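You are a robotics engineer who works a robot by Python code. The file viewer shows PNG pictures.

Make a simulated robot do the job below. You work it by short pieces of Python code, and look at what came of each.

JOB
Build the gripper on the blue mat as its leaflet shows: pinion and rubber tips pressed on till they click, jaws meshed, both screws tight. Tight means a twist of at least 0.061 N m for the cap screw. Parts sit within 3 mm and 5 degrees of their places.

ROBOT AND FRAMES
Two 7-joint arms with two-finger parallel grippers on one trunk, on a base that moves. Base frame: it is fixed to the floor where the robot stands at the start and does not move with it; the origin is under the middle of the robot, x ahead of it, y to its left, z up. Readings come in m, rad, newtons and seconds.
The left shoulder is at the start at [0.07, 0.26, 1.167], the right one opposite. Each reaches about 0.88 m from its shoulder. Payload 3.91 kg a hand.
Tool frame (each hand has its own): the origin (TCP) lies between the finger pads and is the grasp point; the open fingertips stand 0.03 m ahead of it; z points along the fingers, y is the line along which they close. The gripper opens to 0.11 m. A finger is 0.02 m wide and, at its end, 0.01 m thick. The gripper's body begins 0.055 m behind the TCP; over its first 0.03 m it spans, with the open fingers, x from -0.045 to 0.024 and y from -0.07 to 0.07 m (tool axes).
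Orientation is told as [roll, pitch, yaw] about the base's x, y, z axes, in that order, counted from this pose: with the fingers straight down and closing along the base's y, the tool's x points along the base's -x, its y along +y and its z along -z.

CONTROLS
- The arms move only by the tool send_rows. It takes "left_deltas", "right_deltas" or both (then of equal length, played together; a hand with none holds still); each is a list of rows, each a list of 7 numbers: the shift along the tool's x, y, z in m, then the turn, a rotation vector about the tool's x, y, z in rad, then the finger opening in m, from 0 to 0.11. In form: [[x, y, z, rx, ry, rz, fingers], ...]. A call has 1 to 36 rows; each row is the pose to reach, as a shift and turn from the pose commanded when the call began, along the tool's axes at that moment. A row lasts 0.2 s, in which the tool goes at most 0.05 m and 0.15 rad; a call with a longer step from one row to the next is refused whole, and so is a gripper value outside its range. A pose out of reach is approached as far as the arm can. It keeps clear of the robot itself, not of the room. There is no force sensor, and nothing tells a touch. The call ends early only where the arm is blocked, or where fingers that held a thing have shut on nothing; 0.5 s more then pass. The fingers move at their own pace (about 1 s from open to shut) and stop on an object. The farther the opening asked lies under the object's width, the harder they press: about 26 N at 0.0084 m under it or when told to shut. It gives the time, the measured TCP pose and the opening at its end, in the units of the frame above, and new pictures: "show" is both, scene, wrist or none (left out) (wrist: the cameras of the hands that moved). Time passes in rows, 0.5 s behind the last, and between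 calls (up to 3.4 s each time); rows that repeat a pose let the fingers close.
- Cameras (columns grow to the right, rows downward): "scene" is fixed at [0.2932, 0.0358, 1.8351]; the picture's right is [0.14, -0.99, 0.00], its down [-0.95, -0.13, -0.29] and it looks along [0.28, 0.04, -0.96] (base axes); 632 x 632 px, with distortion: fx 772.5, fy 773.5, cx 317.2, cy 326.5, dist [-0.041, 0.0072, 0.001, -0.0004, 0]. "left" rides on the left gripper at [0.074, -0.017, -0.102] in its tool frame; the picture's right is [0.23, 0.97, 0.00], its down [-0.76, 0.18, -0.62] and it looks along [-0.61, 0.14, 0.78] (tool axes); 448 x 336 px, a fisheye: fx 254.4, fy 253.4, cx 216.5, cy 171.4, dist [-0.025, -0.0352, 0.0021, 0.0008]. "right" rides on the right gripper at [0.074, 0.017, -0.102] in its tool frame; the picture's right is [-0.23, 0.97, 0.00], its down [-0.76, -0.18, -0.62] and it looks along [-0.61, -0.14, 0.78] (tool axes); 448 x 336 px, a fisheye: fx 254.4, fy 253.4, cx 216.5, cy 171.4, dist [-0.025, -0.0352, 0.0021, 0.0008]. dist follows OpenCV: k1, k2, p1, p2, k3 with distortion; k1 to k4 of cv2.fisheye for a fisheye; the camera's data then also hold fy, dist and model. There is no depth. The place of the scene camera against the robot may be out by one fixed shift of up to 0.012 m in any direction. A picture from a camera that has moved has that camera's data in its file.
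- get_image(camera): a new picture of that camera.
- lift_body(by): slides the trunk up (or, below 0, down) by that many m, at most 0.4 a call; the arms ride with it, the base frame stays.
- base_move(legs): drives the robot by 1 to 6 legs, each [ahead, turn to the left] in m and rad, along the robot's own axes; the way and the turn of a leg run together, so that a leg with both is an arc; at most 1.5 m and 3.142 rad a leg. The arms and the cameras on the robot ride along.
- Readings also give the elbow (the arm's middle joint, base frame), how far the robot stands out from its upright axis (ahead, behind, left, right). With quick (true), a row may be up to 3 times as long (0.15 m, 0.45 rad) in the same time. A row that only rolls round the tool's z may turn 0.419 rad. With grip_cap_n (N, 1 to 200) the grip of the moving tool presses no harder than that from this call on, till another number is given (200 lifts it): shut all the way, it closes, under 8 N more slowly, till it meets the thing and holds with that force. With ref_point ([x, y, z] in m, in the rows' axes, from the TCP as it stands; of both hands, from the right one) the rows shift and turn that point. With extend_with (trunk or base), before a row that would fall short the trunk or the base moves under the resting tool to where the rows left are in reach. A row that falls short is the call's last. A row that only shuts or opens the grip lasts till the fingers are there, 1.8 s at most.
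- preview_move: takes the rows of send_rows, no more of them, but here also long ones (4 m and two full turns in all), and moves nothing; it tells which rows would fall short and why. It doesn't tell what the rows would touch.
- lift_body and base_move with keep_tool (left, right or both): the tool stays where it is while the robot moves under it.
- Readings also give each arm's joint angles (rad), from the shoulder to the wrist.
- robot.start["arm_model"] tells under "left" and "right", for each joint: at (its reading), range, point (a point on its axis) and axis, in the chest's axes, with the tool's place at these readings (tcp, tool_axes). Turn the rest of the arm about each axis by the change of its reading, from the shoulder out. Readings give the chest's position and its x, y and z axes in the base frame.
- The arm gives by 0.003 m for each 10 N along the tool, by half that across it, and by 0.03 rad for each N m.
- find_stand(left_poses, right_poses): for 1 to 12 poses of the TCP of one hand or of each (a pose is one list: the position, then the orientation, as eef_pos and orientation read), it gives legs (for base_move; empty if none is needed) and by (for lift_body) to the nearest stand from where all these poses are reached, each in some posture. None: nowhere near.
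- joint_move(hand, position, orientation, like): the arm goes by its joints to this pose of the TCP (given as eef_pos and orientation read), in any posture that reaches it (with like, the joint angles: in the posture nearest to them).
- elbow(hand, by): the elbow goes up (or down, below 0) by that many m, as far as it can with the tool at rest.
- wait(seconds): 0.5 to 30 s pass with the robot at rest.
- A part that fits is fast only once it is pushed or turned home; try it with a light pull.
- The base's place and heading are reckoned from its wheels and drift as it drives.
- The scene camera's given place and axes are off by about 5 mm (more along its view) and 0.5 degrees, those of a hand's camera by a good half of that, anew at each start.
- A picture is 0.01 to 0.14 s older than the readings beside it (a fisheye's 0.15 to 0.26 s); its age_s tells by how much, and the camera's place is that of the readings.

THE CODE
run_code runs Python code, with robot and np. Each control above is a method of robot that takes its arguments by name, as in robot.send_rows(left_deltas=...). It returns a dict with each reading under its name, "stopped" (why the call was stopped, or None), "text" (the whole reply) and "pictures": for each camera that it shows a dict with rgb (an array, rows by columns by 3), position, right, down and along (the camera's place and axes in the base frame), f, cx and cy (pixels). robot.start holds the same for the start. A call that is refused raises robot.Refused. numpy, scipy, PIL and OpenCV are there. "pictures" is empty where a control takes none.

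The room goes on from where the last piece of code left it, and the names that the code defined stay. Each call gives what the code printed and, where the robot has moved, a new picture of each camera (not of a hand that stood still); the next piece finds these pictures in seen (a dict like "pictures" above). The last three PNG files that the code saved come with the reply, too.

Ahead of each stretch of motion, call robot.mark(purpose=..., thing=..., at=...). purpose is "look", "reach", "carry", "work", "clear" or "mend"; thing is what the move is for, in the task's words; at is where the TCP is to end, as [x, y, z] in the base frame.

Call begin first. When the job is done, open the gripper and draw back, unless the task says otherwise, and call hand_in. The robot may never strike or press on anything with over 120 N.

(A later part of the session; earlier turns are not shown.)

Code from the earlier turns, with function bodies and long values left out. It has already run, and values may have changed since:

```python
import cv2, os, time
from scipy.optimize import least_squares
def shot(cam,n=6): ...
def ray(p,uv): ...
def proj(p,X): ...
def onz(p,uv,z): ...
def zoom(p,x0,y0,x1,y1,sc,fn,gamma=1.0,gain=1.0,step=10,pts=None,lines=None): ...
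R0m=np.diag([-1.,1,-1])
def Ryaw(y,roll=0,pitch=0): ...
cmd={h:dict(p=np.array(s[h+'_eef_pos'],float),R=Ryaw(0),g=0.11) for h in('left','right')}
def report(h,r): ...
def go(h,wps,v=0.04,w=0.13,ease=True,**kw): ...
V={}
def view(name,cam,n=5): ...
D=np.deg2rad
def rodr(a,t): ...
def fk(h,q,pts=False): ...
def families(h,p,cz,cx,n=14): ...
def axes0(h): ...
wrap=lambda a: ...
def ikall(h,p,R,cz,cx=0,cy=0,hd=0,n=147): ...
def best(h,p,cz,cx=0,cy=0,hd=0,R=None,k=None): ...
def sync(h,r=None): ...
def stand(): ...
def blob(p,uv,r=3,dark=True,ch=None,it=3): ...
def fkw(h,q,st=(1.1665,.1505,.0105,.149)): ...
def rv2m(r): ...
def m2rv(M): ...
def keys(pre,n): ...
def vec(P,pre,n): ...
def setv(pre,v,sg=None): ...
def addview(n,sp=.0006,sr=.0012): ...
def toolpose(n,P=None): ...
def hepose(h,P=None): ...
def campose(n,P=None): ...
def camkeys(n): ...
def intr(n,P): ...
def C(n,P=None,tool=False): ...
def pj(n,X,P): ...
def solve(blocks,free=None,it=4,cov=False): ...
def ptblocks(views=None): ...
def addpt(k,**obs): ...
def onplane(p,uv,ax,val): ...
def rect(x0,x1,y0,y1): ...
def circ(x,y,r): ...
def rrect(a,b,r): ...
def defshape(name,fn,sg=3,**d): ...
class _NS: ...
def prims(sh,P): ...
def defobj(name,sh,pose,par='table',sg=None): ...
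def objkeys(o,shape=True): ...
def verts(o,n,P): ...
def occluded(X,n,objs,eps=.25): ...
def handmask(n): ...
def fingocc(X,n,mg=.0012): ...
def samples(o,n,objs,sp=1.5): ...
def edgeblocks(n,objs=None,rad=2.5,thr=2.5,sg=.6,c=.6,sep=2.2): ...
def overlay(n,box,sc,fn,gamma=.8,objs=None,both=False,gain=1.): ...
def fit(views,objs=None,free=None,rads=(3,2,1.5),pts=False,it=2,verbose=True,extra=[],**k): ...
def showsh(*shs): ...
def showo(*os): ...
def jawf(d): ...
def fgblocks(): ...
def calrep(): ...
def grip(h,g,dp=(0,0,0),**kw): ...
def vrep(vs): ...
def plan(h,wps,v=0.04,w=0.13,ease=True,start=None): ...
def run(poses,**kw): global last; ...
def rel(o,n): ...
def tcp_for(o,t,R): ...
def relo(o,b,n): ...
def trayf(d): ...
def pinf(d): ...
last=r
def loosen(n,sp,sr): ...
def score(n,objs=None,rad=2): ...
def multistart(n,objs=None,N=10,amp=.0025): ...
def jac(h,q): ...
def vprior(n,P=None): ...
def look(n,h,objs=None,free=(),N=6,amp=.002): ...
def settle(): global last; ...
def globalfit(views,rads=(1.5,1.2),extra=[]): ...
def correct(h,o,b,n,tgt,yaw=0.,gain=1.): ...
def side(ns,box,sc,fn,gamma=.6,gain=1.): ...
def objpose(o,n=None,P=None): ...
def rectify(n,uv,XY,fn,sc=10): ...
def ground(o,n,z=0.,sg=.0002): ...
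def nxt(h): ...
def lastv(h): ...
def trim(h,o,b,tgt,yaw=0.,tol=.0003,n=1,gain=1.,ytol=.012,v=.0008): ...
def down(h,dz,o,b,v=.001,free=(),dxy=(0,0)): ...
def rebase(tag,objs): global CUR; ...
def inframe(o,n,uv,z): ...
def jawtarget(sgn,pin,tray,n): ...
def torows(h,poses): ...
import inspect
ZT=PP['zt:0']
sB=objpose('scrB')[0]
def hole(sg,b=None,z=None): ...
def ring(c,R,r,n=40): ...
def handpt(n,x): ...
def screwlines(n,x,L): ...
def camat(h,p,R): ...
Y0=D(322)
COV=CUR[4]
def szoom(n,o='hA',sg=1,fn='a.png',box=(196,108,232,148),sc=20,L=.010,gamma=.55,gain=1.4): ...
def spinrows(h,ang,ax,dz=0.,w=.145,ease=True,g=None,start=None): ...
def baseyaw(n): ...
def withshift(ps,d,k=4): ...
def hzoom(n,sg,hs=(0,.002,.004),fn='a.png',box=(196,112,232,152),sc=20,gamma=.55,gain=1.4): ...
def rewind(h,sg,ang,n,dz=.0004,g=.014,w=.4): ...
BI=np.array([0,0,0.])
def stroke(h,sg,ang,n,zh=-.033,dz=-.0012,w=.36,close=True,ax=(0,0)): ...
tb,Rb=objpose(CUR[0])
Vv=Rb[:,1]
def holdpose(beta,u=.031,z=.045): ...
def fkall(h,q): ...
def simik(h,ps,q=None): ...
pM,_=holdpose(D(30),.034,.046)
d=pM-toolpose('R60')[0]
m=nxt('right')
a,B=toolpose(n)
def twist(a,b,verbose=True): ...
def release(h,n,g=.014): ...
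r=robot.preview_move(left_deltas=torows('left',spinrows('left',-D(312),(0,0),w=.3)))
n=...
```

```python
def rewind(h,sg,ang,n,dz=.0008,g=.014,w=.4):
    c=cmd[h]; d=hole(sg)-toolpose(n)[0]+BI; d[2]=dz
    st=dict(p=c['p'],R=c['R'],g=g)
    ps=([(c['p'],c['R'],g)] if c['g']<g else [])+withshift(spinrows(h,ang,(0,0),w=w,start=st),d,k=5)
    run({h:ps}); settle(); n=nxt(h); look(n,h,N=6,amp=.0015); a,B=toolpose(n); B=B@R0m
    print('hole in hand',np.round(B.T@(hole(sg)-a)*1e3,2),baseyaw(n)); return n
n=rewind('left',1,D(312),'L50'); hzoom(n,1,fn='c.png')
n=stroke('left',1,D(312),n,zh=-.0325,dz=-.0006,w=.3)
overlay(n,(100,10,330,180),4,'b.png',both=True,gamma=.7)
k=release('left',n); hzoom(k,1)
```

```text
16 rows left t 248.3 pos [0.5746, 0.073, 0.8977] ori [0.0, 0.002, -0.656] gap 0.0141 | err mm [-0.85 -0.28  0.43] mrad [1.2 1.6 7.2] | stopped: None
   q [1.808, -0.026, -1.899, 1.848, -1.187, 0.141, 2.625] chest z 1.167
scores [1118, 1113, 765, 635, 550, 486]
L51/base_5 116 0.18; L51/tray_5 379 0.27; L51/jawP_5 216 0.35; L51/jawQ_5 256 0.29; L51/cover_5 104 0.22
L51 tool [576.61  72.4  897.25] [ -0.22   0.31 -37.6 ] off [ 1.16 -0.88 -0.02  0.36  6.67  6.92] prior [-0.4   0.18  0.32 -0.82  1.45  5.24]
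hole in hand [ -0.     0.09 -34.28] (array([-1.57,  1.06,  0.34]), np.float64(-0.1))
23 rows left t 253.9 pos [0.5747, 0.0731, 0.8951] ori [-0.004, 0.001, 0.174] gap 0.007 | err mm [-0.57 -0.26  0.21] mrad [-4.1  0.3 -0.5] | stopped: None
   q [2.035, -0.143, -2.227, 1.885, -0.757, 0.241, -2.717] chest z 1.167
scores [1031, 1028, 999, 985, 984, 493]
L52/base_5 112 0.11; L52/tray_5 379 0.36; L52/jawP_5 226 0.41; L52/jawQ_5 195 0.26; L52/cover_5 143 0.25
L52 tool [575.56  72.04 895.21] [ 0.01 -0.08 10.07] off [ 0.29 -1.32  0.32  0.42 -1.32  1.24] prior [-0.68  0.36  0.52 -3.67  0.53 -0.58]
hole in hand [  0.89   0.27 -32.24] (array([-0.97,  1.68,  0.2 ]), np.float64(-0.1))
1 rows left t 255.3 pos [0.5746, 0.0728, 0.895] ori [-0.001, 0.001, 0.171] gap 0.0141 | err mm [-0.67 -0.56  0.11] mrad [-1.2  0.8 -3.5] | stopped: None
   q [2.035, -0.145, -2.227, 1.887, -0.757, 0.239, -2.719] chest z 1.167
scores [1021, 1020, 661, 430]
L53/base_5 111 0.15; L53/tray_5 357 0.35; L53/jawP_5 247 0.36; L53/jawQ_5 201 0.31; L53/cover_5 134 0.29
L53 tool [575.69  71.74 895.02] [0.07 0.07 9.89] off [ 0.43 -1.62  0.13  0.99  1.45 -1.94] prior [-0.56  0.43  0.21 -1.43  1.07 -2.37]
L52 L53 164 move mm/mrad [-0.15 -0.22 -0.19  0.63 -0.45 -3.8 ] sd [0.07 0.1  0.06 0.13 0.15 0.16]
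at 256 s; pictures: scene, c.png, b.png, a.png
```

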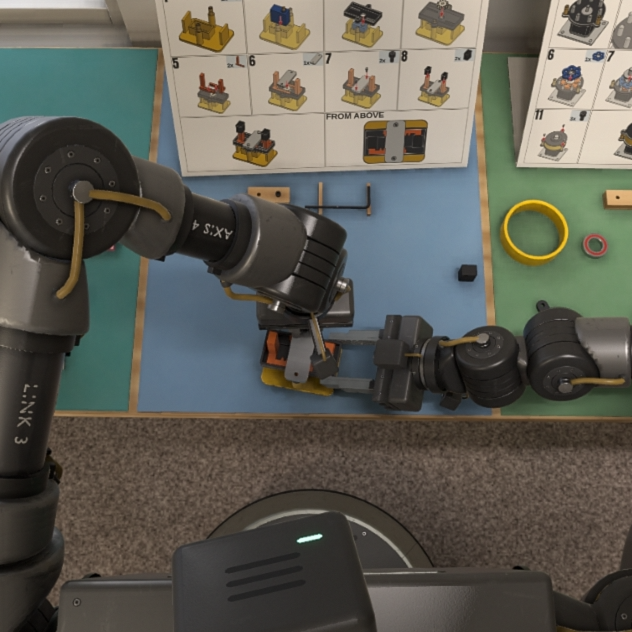

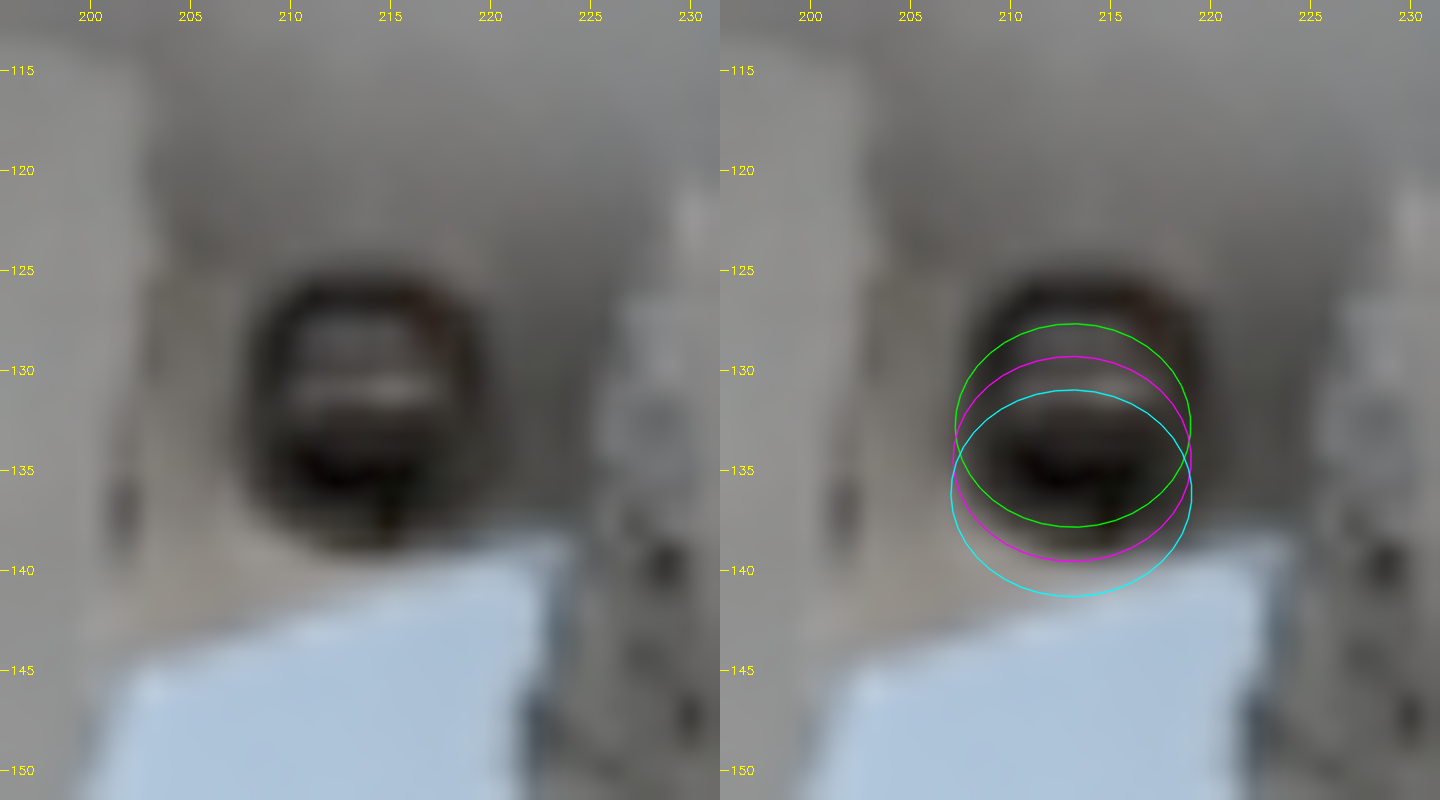

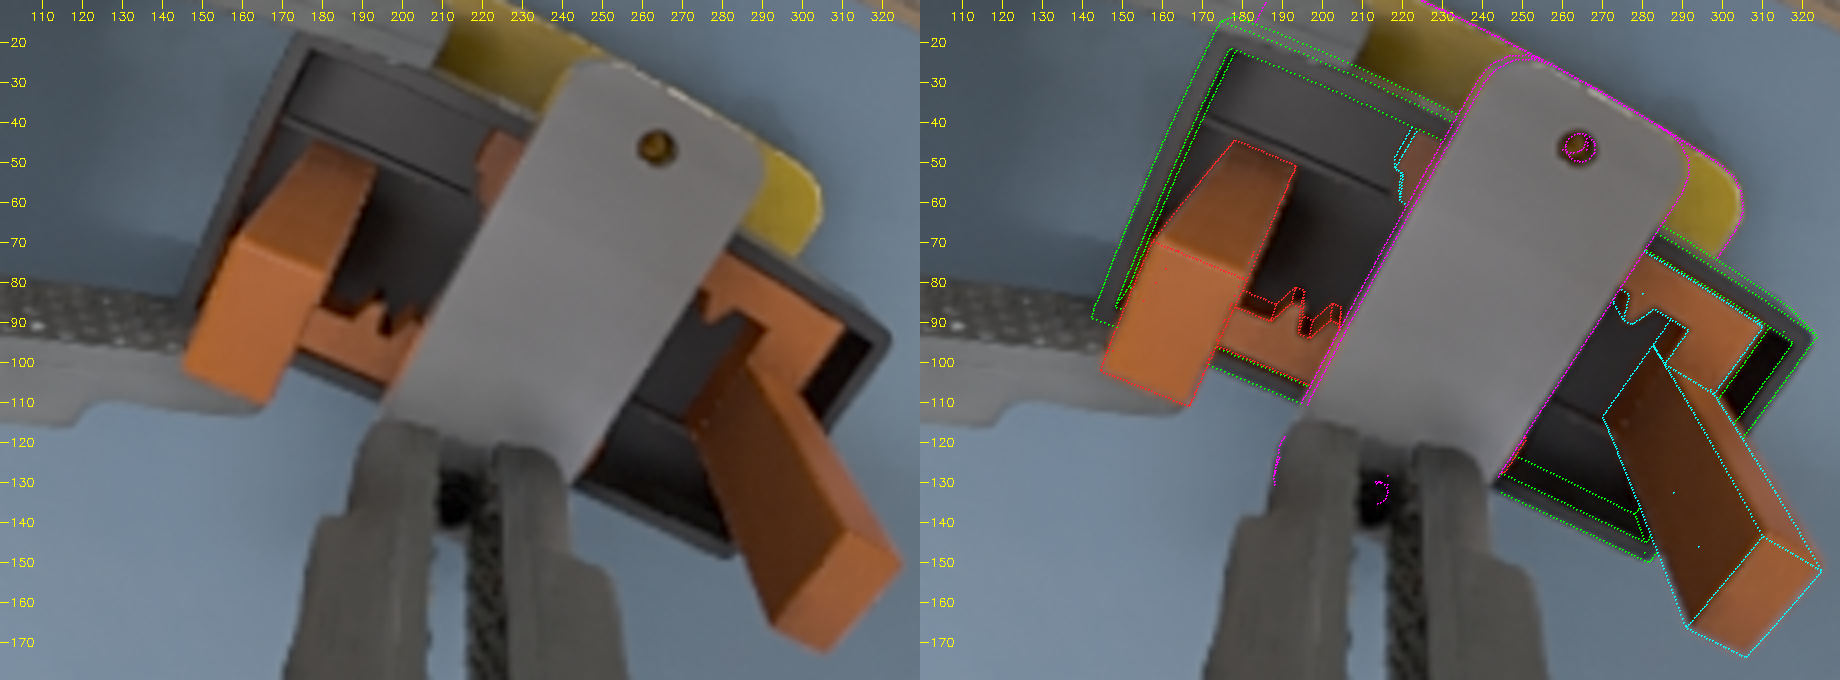

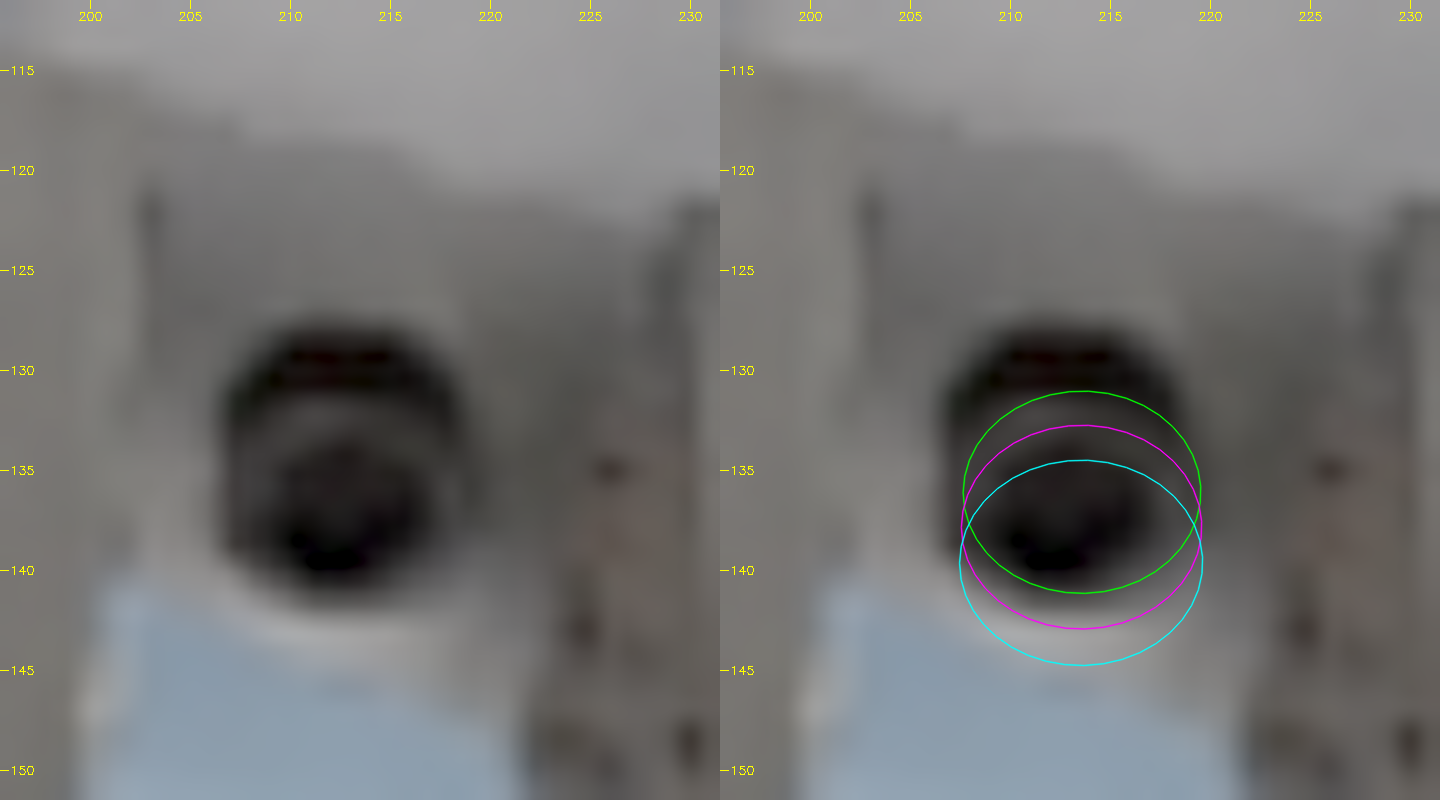

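```python
n=rewind('left',1,D(50),'L53',dz=.0003)
n=stroke('left',1,D(50),n,zh=-.0323,dz=0.,w=.15)
m1=nxt('right'); view(m1,'right'); addview(m1)
k=release('left',n); hzoom(k,1)
m2=nxt('right'); view(m2,'right'); addview(m2)
def bgshift(a,b,boxes):
    for x0,y0,x1,y1 in boxes:
        ga,gb=[V[z]['f32'][y0:y1,x0:x1].mean(2).astype(np.float32) for z in(a,b)]
        try: _,W=cv2.findTransformECC(ga,gb,np.eye(2,3,dtype=np.float32),cv2.MOTION_TRANSLATION,(3,50,1e-5),None,3); print((x0,y0),np.round(W[:,2],3))
        except Exception as e: print('fail')
BX=[(300,20,420,130),(10,160,95,230),(135,45,265,105)]
bgshift(m1,m2,BX)
```

```text
5 rows left t 257.1 pos [0.5748, 0.0727, 0.8952] ori [0.003, 0.002, 1.051] gap 0.0142 | err mm [-1.2  -1.4   0.01] mrad [-0.2  3.6  3.8] | stopped: None
   q [1.977, -0.105, -2.14, 1.871, -0.878, 0.223, -1.876] chest z 1.1655
scores [970, 787, 637, 636, 631, 628]
L54/base_5 145 0.40; L54/tray_5 357 0.35; L54/jawP_5 122 0.26; L54/jawQ_5 232 0.32; L54/cover_5 204 0.30
L54 tool [577.35  71.71 895.04] [ 0.55  0.07 60.14] off [ 1.35 -2.39 -0.15  3.73  8.99  2.5 ] prior [-0.23 -0.14  0.09  1.37  2.52  1.19]
hole in hand [  0.25   0.87 -32.08] (array([-1.58,  2.24,  0.24]), np.float64(-0.08))
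10 rows left t 259.9 pos [0.5757, 0.074, 0.8955] ori [-0.004, -0.001, 0.181] gap 0.0072 | err mm [ 0.62 -0.86  0.08] mrad [-3.8 -1.7  6.5] | stopped: None
   q [2.039, -0.141, -2.232, 1.887, -0.75, 0.239, -2.71] chest z 1.1666
scores [857, 829, 827, 554, 515, 366]
L55/base_5 90 0.16; L55/tray_5 303 0.36; L55/jawP_5 233 0.39; L55/jawQ_5 198 0.37; L55/cover_5 124 0.44
L55 tool [577.49  72.52 895.05] [-0.13  0.06 10.35] off [ 2.41 -2.35 -0.37 -2.46  0.56  6.14] prior [ 1.21 -0.64  0.59 -4.54 -2.27  5.57]
hole in hand [ -1.02   0.23 -32.08] (array([-1.21,  1.71,  0.96]), np.float64(-0.03))
1 rows left t 261.1 pos [0.5756, 0.075, 0.8956] ori [-0.001, 0.0, 0.173] gap 0.0142 | err mm [0.52 0.14 0.18] mrad [-1.  -0.2 -1.5] | stopped: None
   q [2.04, -0.143, -2.232, 1.887, -0.75, 0.241, -2.717] chest z 1.1666
scores [972, 921, 882, 588]
L56/base_5 96 0.13; L56/tray_5 354 0.37; L56/jawP_5 200 0.42; L56/jawQ_5 217 0.32; L56/cover_5 142 0.21
L56 tool [576.83  73.65 895.4 ] [ 0.02 -0.23 10.01] off [ 1.75 -1.22 -0.02  1.08 -3.89  0.26] prior [ 0.8   0.52  0.54 -1.77 -0.88 -0.09]
L55 L56 140 move mm/mrad [ 0.03  0.96 -0.05  4.15  0.72 -5.22] sd [0.07 0.13 0.07 0.18 0.17 0.19]
(300, 20) [ 0.214 -0.114]
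(10, 160) [ 0.189 -0.074]
(135, 45) [ 0.013 -0.008]
at 262 s; pictures: scene, a.png
```

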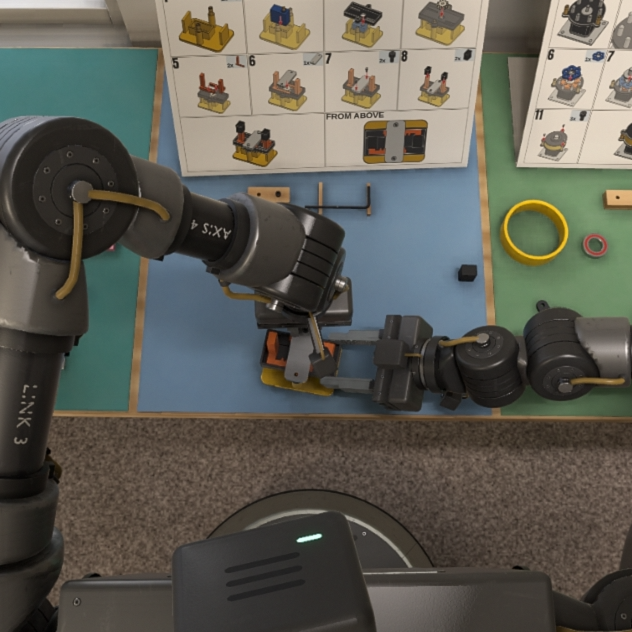

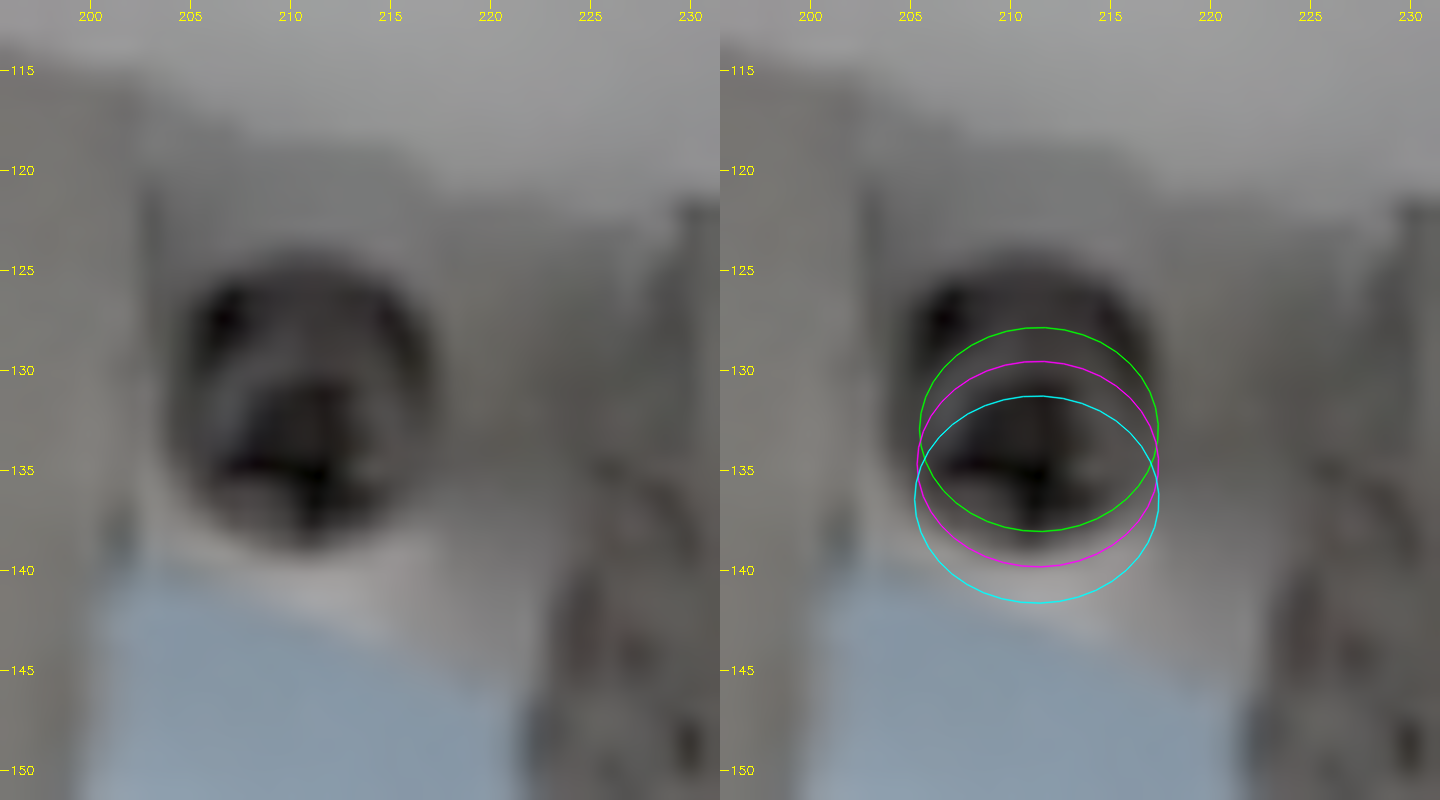

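```python
p0=cmd['left']['p']
pl=plan('left',[(p0+[0,0,.012],None,None),((0.62,0.085,0.925),Ryaw(D(30)),None),((sB[0]-.02,sB[1]-.005,0.89),Ryaw(D(97)),.015),((sB[0],sB[1],0.868),None,None),((sB[0],sB[1],0.856),None,None)])
r=robot.preview_move(left_deltas=torows('left',pl)); print(r['text'][:300]); print(np.round([p-p0 for p,R,g in pl[:4]],4))
```

```text
every row is in reach
[[0.0005 0.0001 0.0122]
 [0.0115 0.0026 0.0165]
 [0.0272 0.0061 0.0226]
 [0.0429 0.0097 0.0288]]
at 262 s; pictures: scene
```

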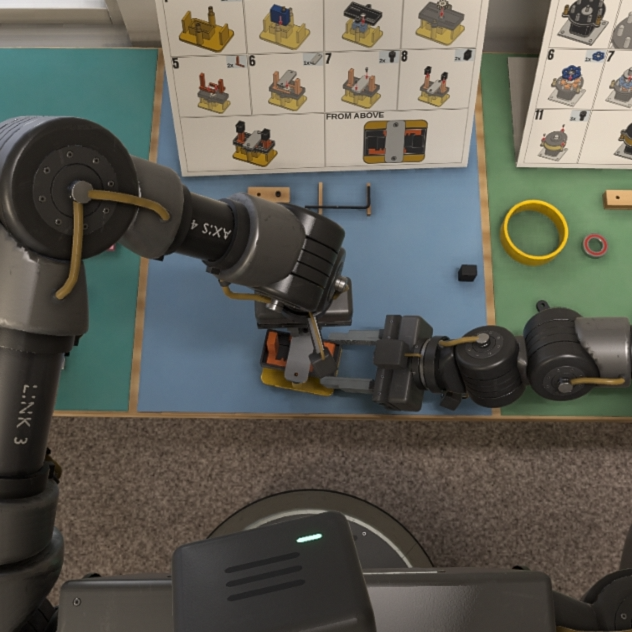

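```python
robot.mark(purpose='reach',thing='second cap screw',at=[float(sB[0]),float(sB[1]),0.848])
run({'left':pl}); settle()
n=nxt('left'); look(n,'left',objs=['block','scrB'],N=8,amp=.002)
print(rel('scrB',n)*1e3)
overlay(n,(160,60,280,190),7,'a.png',both=True)
m=nxt('right'); look(m,'right',N=4,amp=.002)
c=C(m); c['f32']=V[m]['f32']; Rc=objpose(COV)[1]
zoom(c,150,120,290,180,12,'b.png',gamma=.7,lines=[ring(hole(1)+[0,0,.004],Rc,.0035),ring(hole(-1)+[0,0,.004],Rc,.0035)])
```

```text
17 rows left t 265.3 pos [0.7846, 0.1433, 0.8563] ori [-0.001, -0.001, 1.695] gap 0.0141 | err mm [0.09 0.09 0.3 ] mrad [ 1.1 -0.9  2. ] | stopped: None
   q [1.677, -0.213, -2.307, 0.764, -1.065, 0.599, -2.07] chest z 1.167
scores [150, 150, 149, 149, 149, 148, 97, 57]
L57/block 99 0.17; L57/scrB 23 0.24
L57 tool [784.03 142.9  856.52] [-0.14 -0.07 97.1 ] off [-0.48 -0.31  0.52  1.49 -2.34  1.7 ] prior [-0.52  0.62 -0.38  1.53 -1.73  1.45]
[    0.1959    -0.4099   -40.702      2.5005     1.19   -1694.6699]
scores [538, 516, 435, 314]
R65/base_5 352 0.28; R65/tray_5 77 0.27; R65/jawP_5 52 0.17; R65/jawQ_5 38 0.20; R65/cover_5 8 0.43
R65 tool [543.15   9.29 859.93] [  0.85 -60.1   86.18] off [ 0.51 -5.47 -4.12  2.22  7.27  5.51] prior [-1.08 -0.09  0.71  2.6   3.33  5.02]
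at 266 s; pictures: scene, left, a.png, b.png
```

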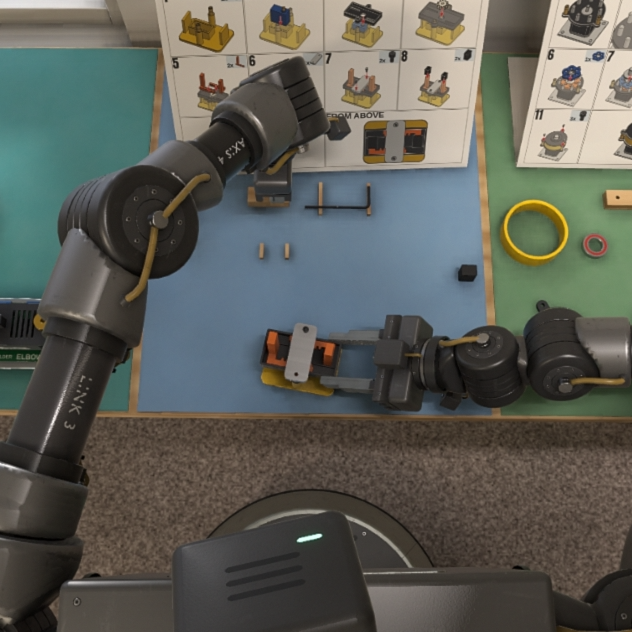

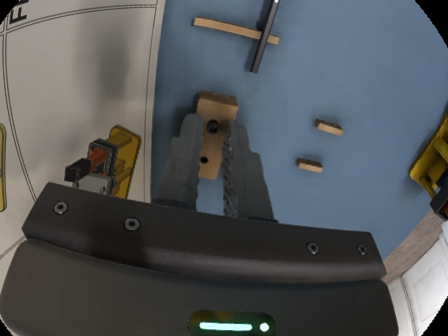

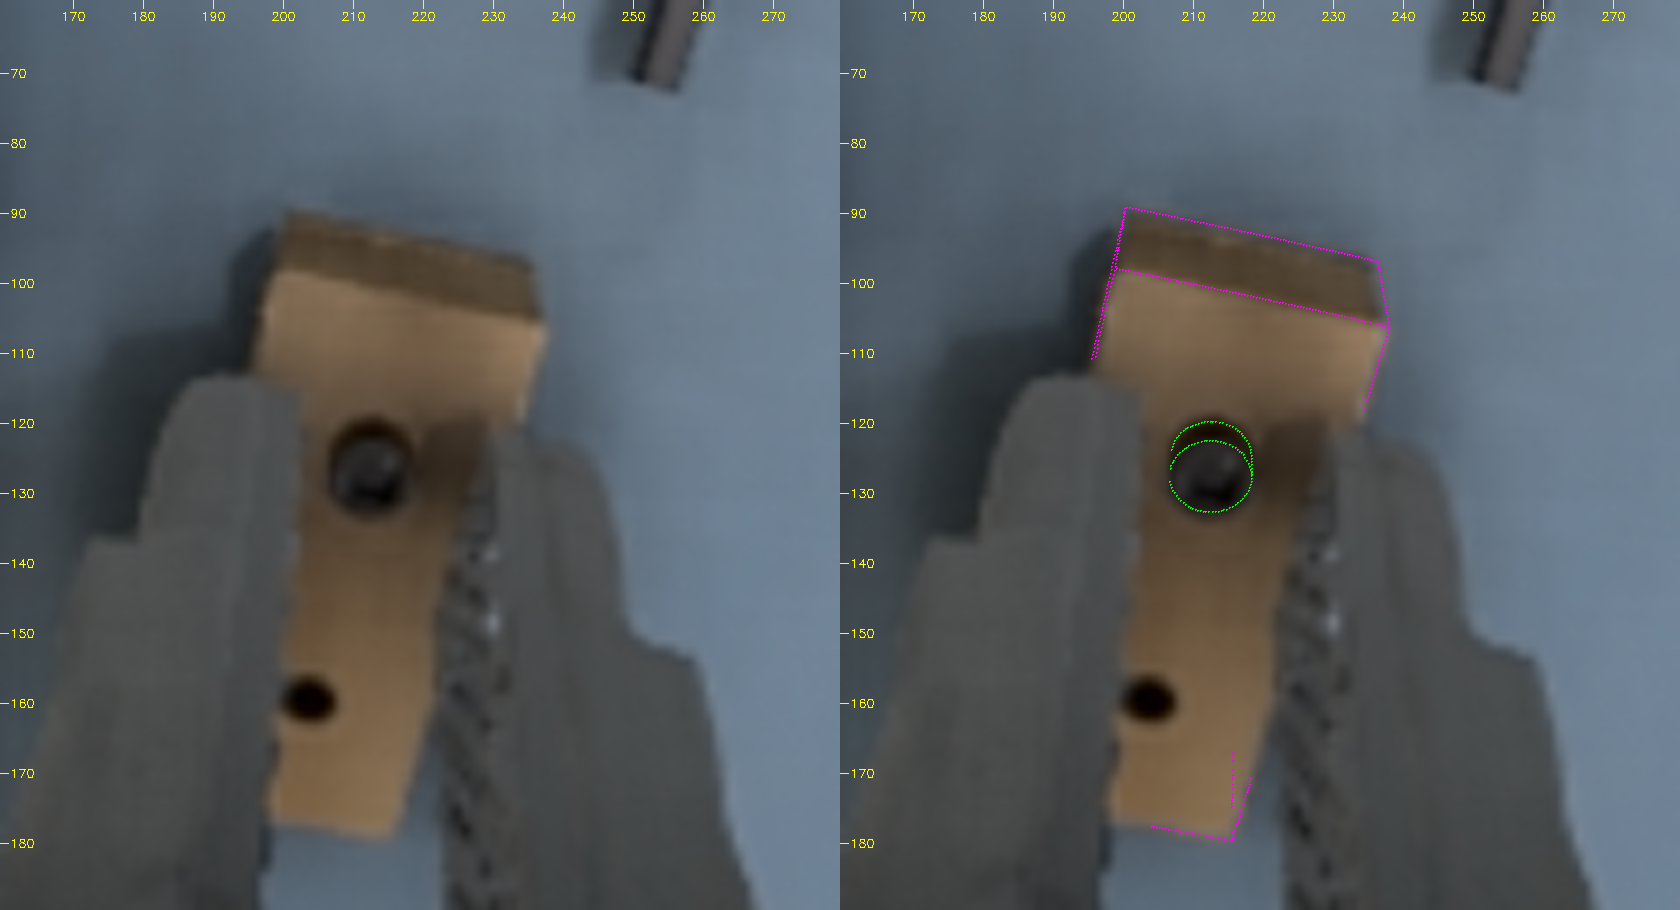

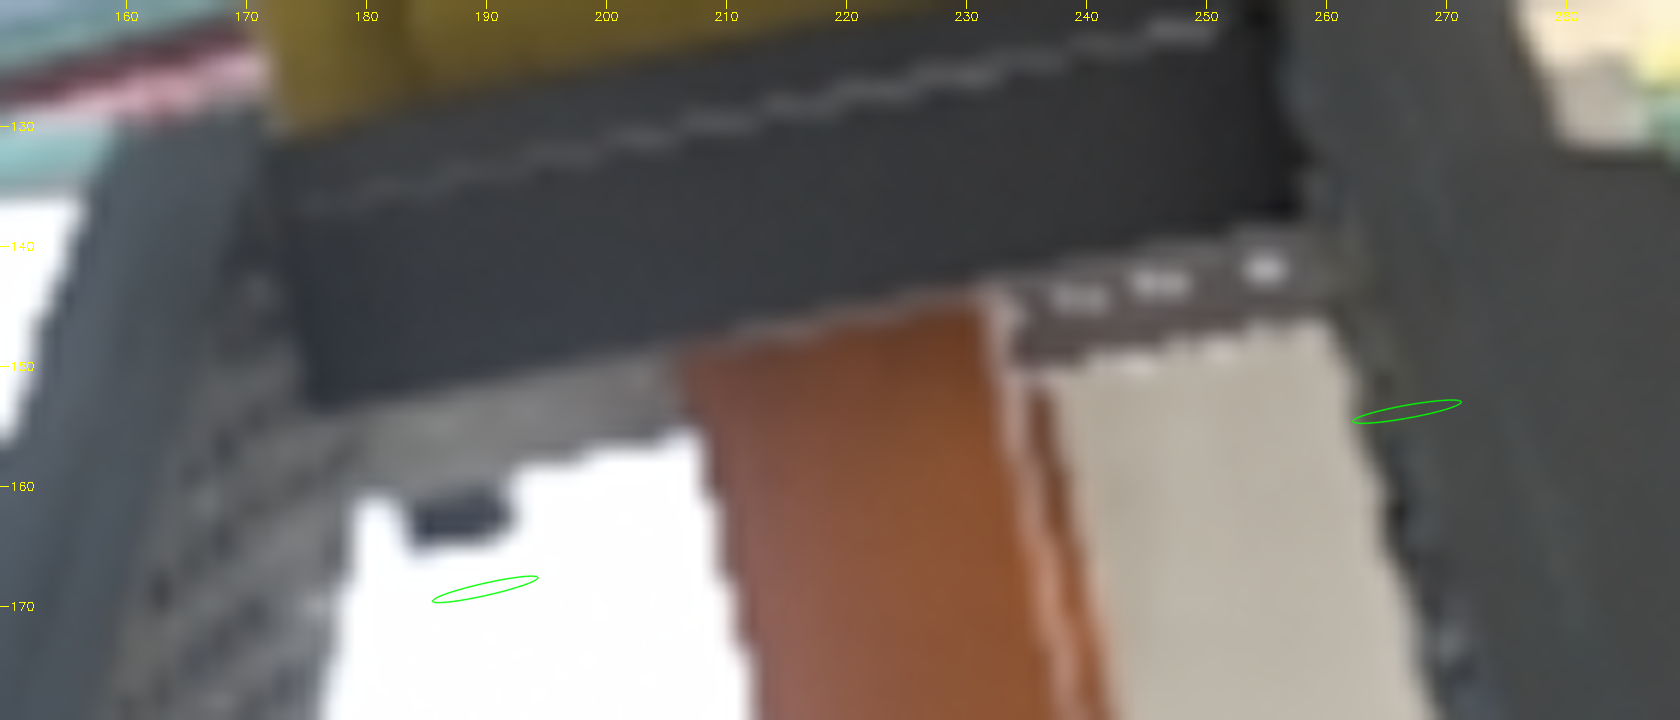

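```python
d=sB-toolpose('L57')[0]
go('left',[(cmd['left']['p']+[d[0],d[1],d[2]+.032],None,None)],v=.004); settle()
n=nxt('left'); look(n,'left',objs=['block','scrB'],N=4,amp=.001)
print(rel('scrB',n)*1e3)
overlay(n,(170,70,260,160),9,'a.png',both=True)
```

```text
6 rows left t 267.0 pos [0.7841, 0.1424, 0.8473] ori [-0.001, -0.001, 1.693] gap 0.0142 | err mm [-0.89 -1.11  0.  ] mrad [ 1.1 -0.9  0. ] | stopped: None
   q [1.662, -0.216, -2.314, 0.754, -1.054, 0.597, -2.07] chest z 1.167
scores [131, 131, 130, 128]
L58/block 94 0.23; L58/scrB 29 0.52
L58 tool [784.39 143.45 848.53] [-0.15 -0.01 97.14] off [-0.6  -0.06  1.24  0.52 -2.5   2.53] prior [-0.76  0.23  0.74  0.64 -2.02  2.17]
[   -0.2626    -0.0065   -32.7175     2.5471     0.2048 -1695.4951]
at 268 s; pictures: scene, left, a.png
```

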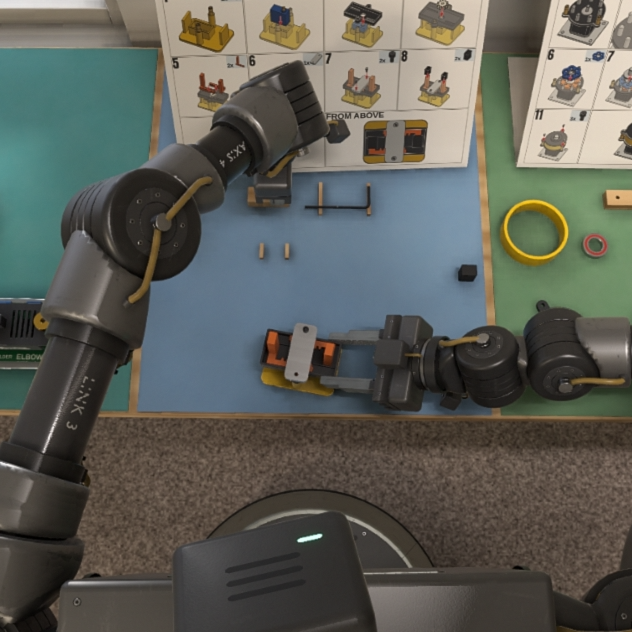

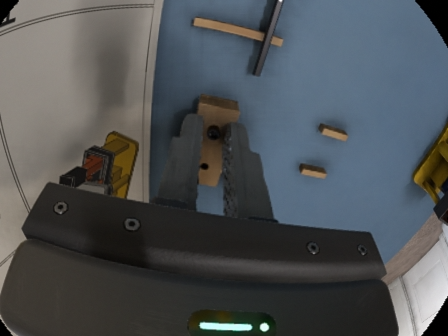

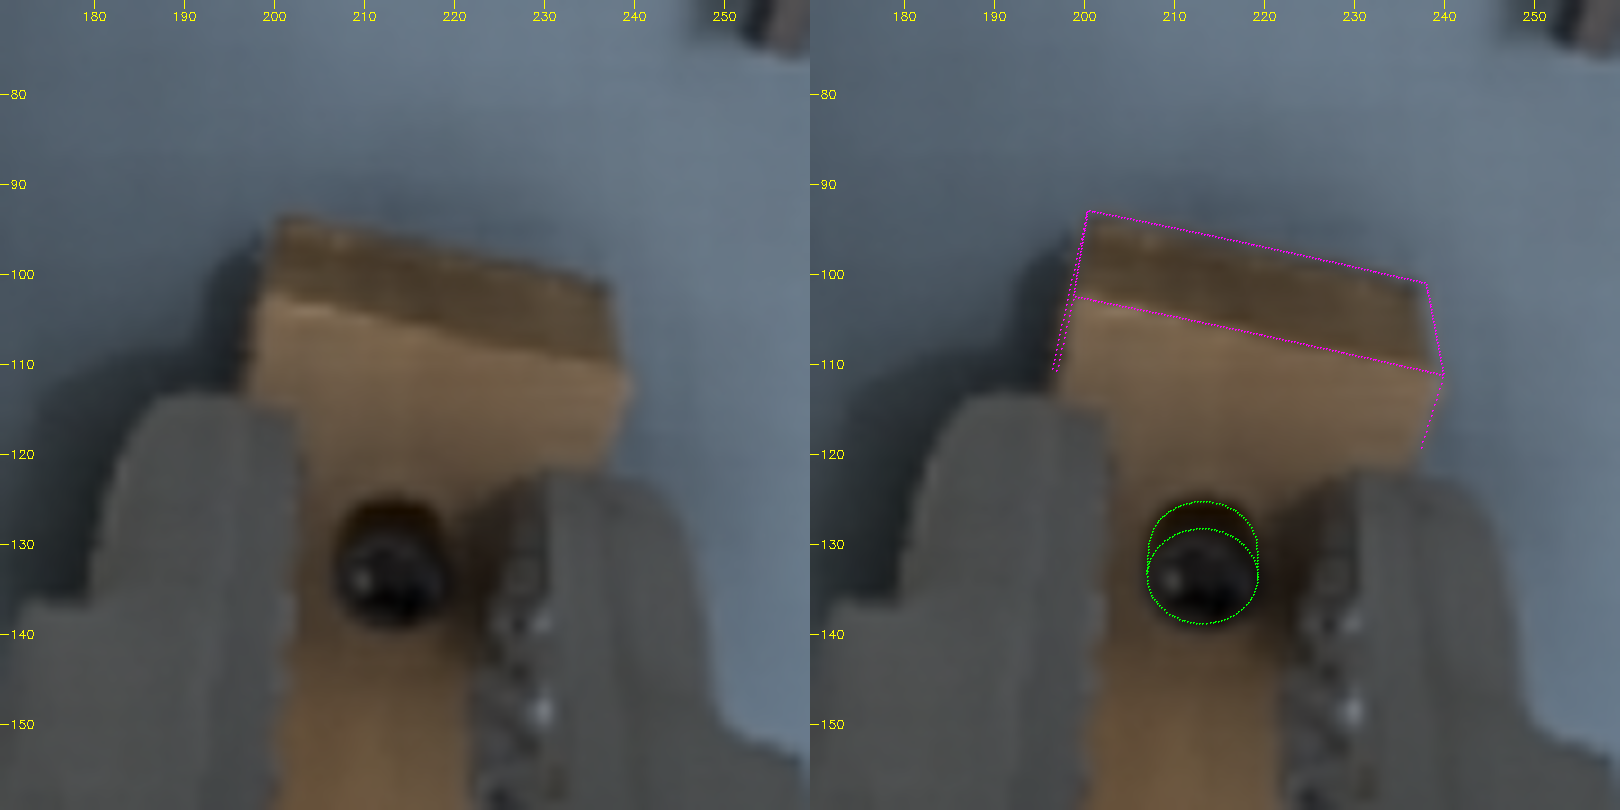

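```python
grip('left',0.0); settle()
n=nxt('left'); look(n,'left',objs=['block'],N=4,amp=.001)
eB=rel('scrB',n); print(eB*1e3)
if .006<last['left_finger_gap']<.008:
    robot.mark(purpose='carry',thing='second cap screw',at=[float(x) for x in hole(-1)+[0,0,0.036]])
    go('left',[(cmd['left']['p']+[0.0008,0.0008,0.026],None,None)],v=.009); settle()
    n=nxt('left'); look(n,'left',objs=['block'],N=4,amp=.001)
    V[n]['f32']=shot('left',15)['f32']; c=C(n); c['f32']=V[n]['f32']
    zoom(c,196,104,232,148,20,'a.png',gamma=.6,gain=1.3,step=5,lines=screwlines(n,eB[:3],.010))
```

```text
1 rows left t 268.1 pos [0.784, 0.1426, 0.8473] ori [0.001, -0.001, 1.695] gap 0.0073 | err mm [-0.99 -0.91  0.  ] mrad [0.9 1.1 2. ] | stopped: None
   q [1.662, -0.216, -2.316, 0.752, -1.054, 0.599, -2.072] chest z 1.1669
scores [98, 98, 98, 98]
L59/block 85 0.24
L59 tool [784.43 143.53 848.78] [-0.13 -0.03 97.08] off [-0.56  0.01  1.48  0.77 -2.18  1.48] prior [-0.77  0.15  0.76  1.08 -1.81  1.44]
[   -0.3432     0.0288   -32.9624     2.2597     0.4964 -1694.4453]
7 rows left t 270.1 pos [0.7843, 0.1438, 0.8734] ori [-0.001, 0.001, 1.693] gap 0.0073 | err mm [-1.49 -0.51  0.1 ] mrad [-0.9 -1.1  0. ] | stopped: None
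   q [1.712, -0.204, -2.295, 0.792, -1.079, 0.611, -2.068] chest z 1.1669
scores [130, 130, 130, 86]
L60/block 103 0.19
L60 tool [784.44 144.02 874.06] [-0.13  0.01 97.09] off [-1.35 -0.29  0.76  0.15 -2.29  1.56] prior [-1.14  0.63  0.06  0.42 -1.89  2.06]
at 271 s; pictures: scene, left, a.png
```

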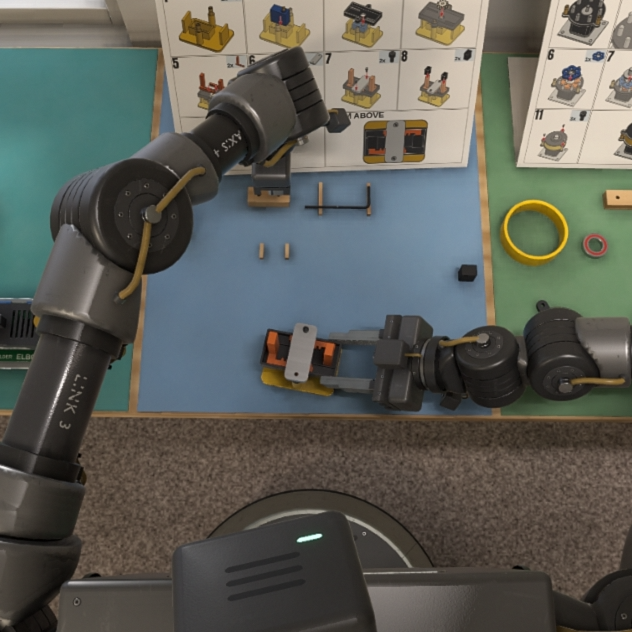

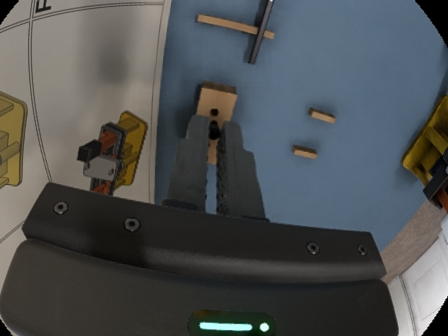

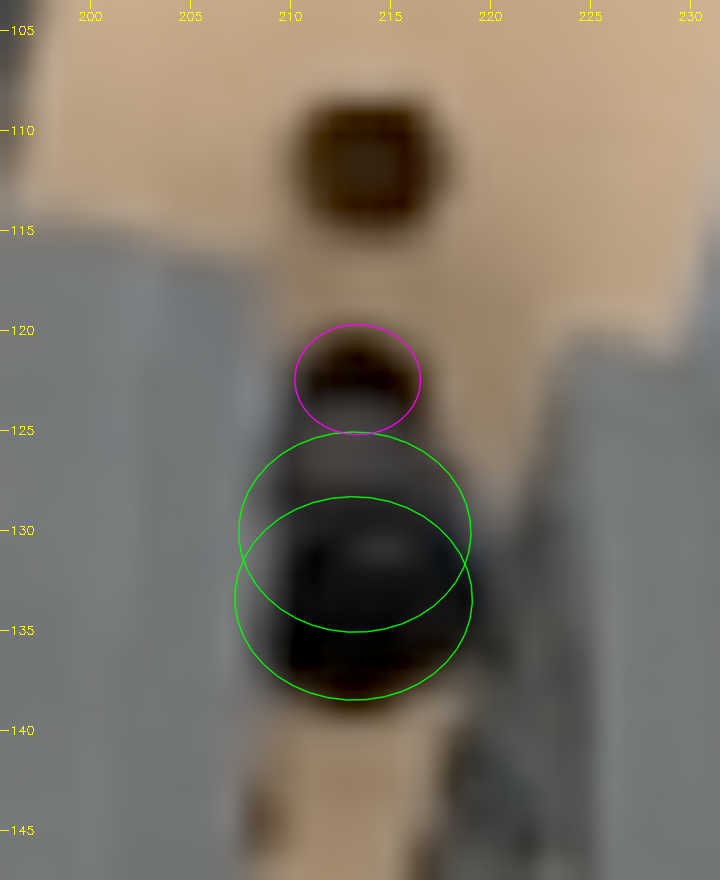

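```python
defobj('hB','screw',[-.0001,0.,-.0329,0,0,0],'left',[.0005]*3+[.01,.01,1e-5])
AO=np.array([-.0015,.0010,0])
pt=hole(-1)+AO+[0,0,.0429]; print(pt)
pl=plan('left',[((0.74,0.13,0.925),Ryaw(D(135)),None),((0.60,0.085,0.957),Ryaw(D(240)),None),((pt[0]+.006,pt[1],0.952),Ryaw(D(303)),None),(pt+[0,0,.014],Ryaw(Y0),None),(pt+[0,0,.005],None,None)],v=.035,w=.146)
r=robot.preview_move(left_deltas=torows('left',pl)); print(len(pl),r['text'][:400])
if 'every row' in r['text']:
    run({'left':pl}); settle()
    n=nxt('left'); look(n,'left',N=8)
    print(relo('hB',COV,n)*1e3,baseyaw(n))
    overlay(n,(90,50,330,210),4,'b.png',both=True,gamma=.7); szoom(n,'hB',-1)
```

```text
[0.515  0.0772 0.9057]
31 every row is in reach
31 rows left t 277.0 pos [0.5148, 0.0779, 0.9099] ori [0.0, 0.0, -0.667] gap 0.0073 | err mm [-0.19  0.66 -0.8 ] mrad [ 0.   0.  -3.8] | stopped: None
   q [1.82, -0.014, -1.82, 2.087, -1.229, 0.094, 2.841] chest z 1.1665
scores [641, 640, 640, 640, 640, 640, 422, 399]
L61/base_5 122 0.29; L61/tray_5 271 0.28; L61/jawP_5 210 0.42; L61/jawQ_5 22 0.37; L61/cover_5 50 0.29
L61 tool [515.74  76.68 910.73] [  0.04   0.07 -38.3 ] off [ 0.75 -0.57  0.03  1.21  0.54 -5.19] prior [-0.06  0.26 -0.12 -0.29  0.36 -3.71]
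[ -30.8637    0.3336   21.204    10.8251    3.4021 -605.668 ] (array([-0.82,  0.83, -0.14]), np.float64(0.08))
at 278 s; pictures: scene, left, b.png, a.png
```

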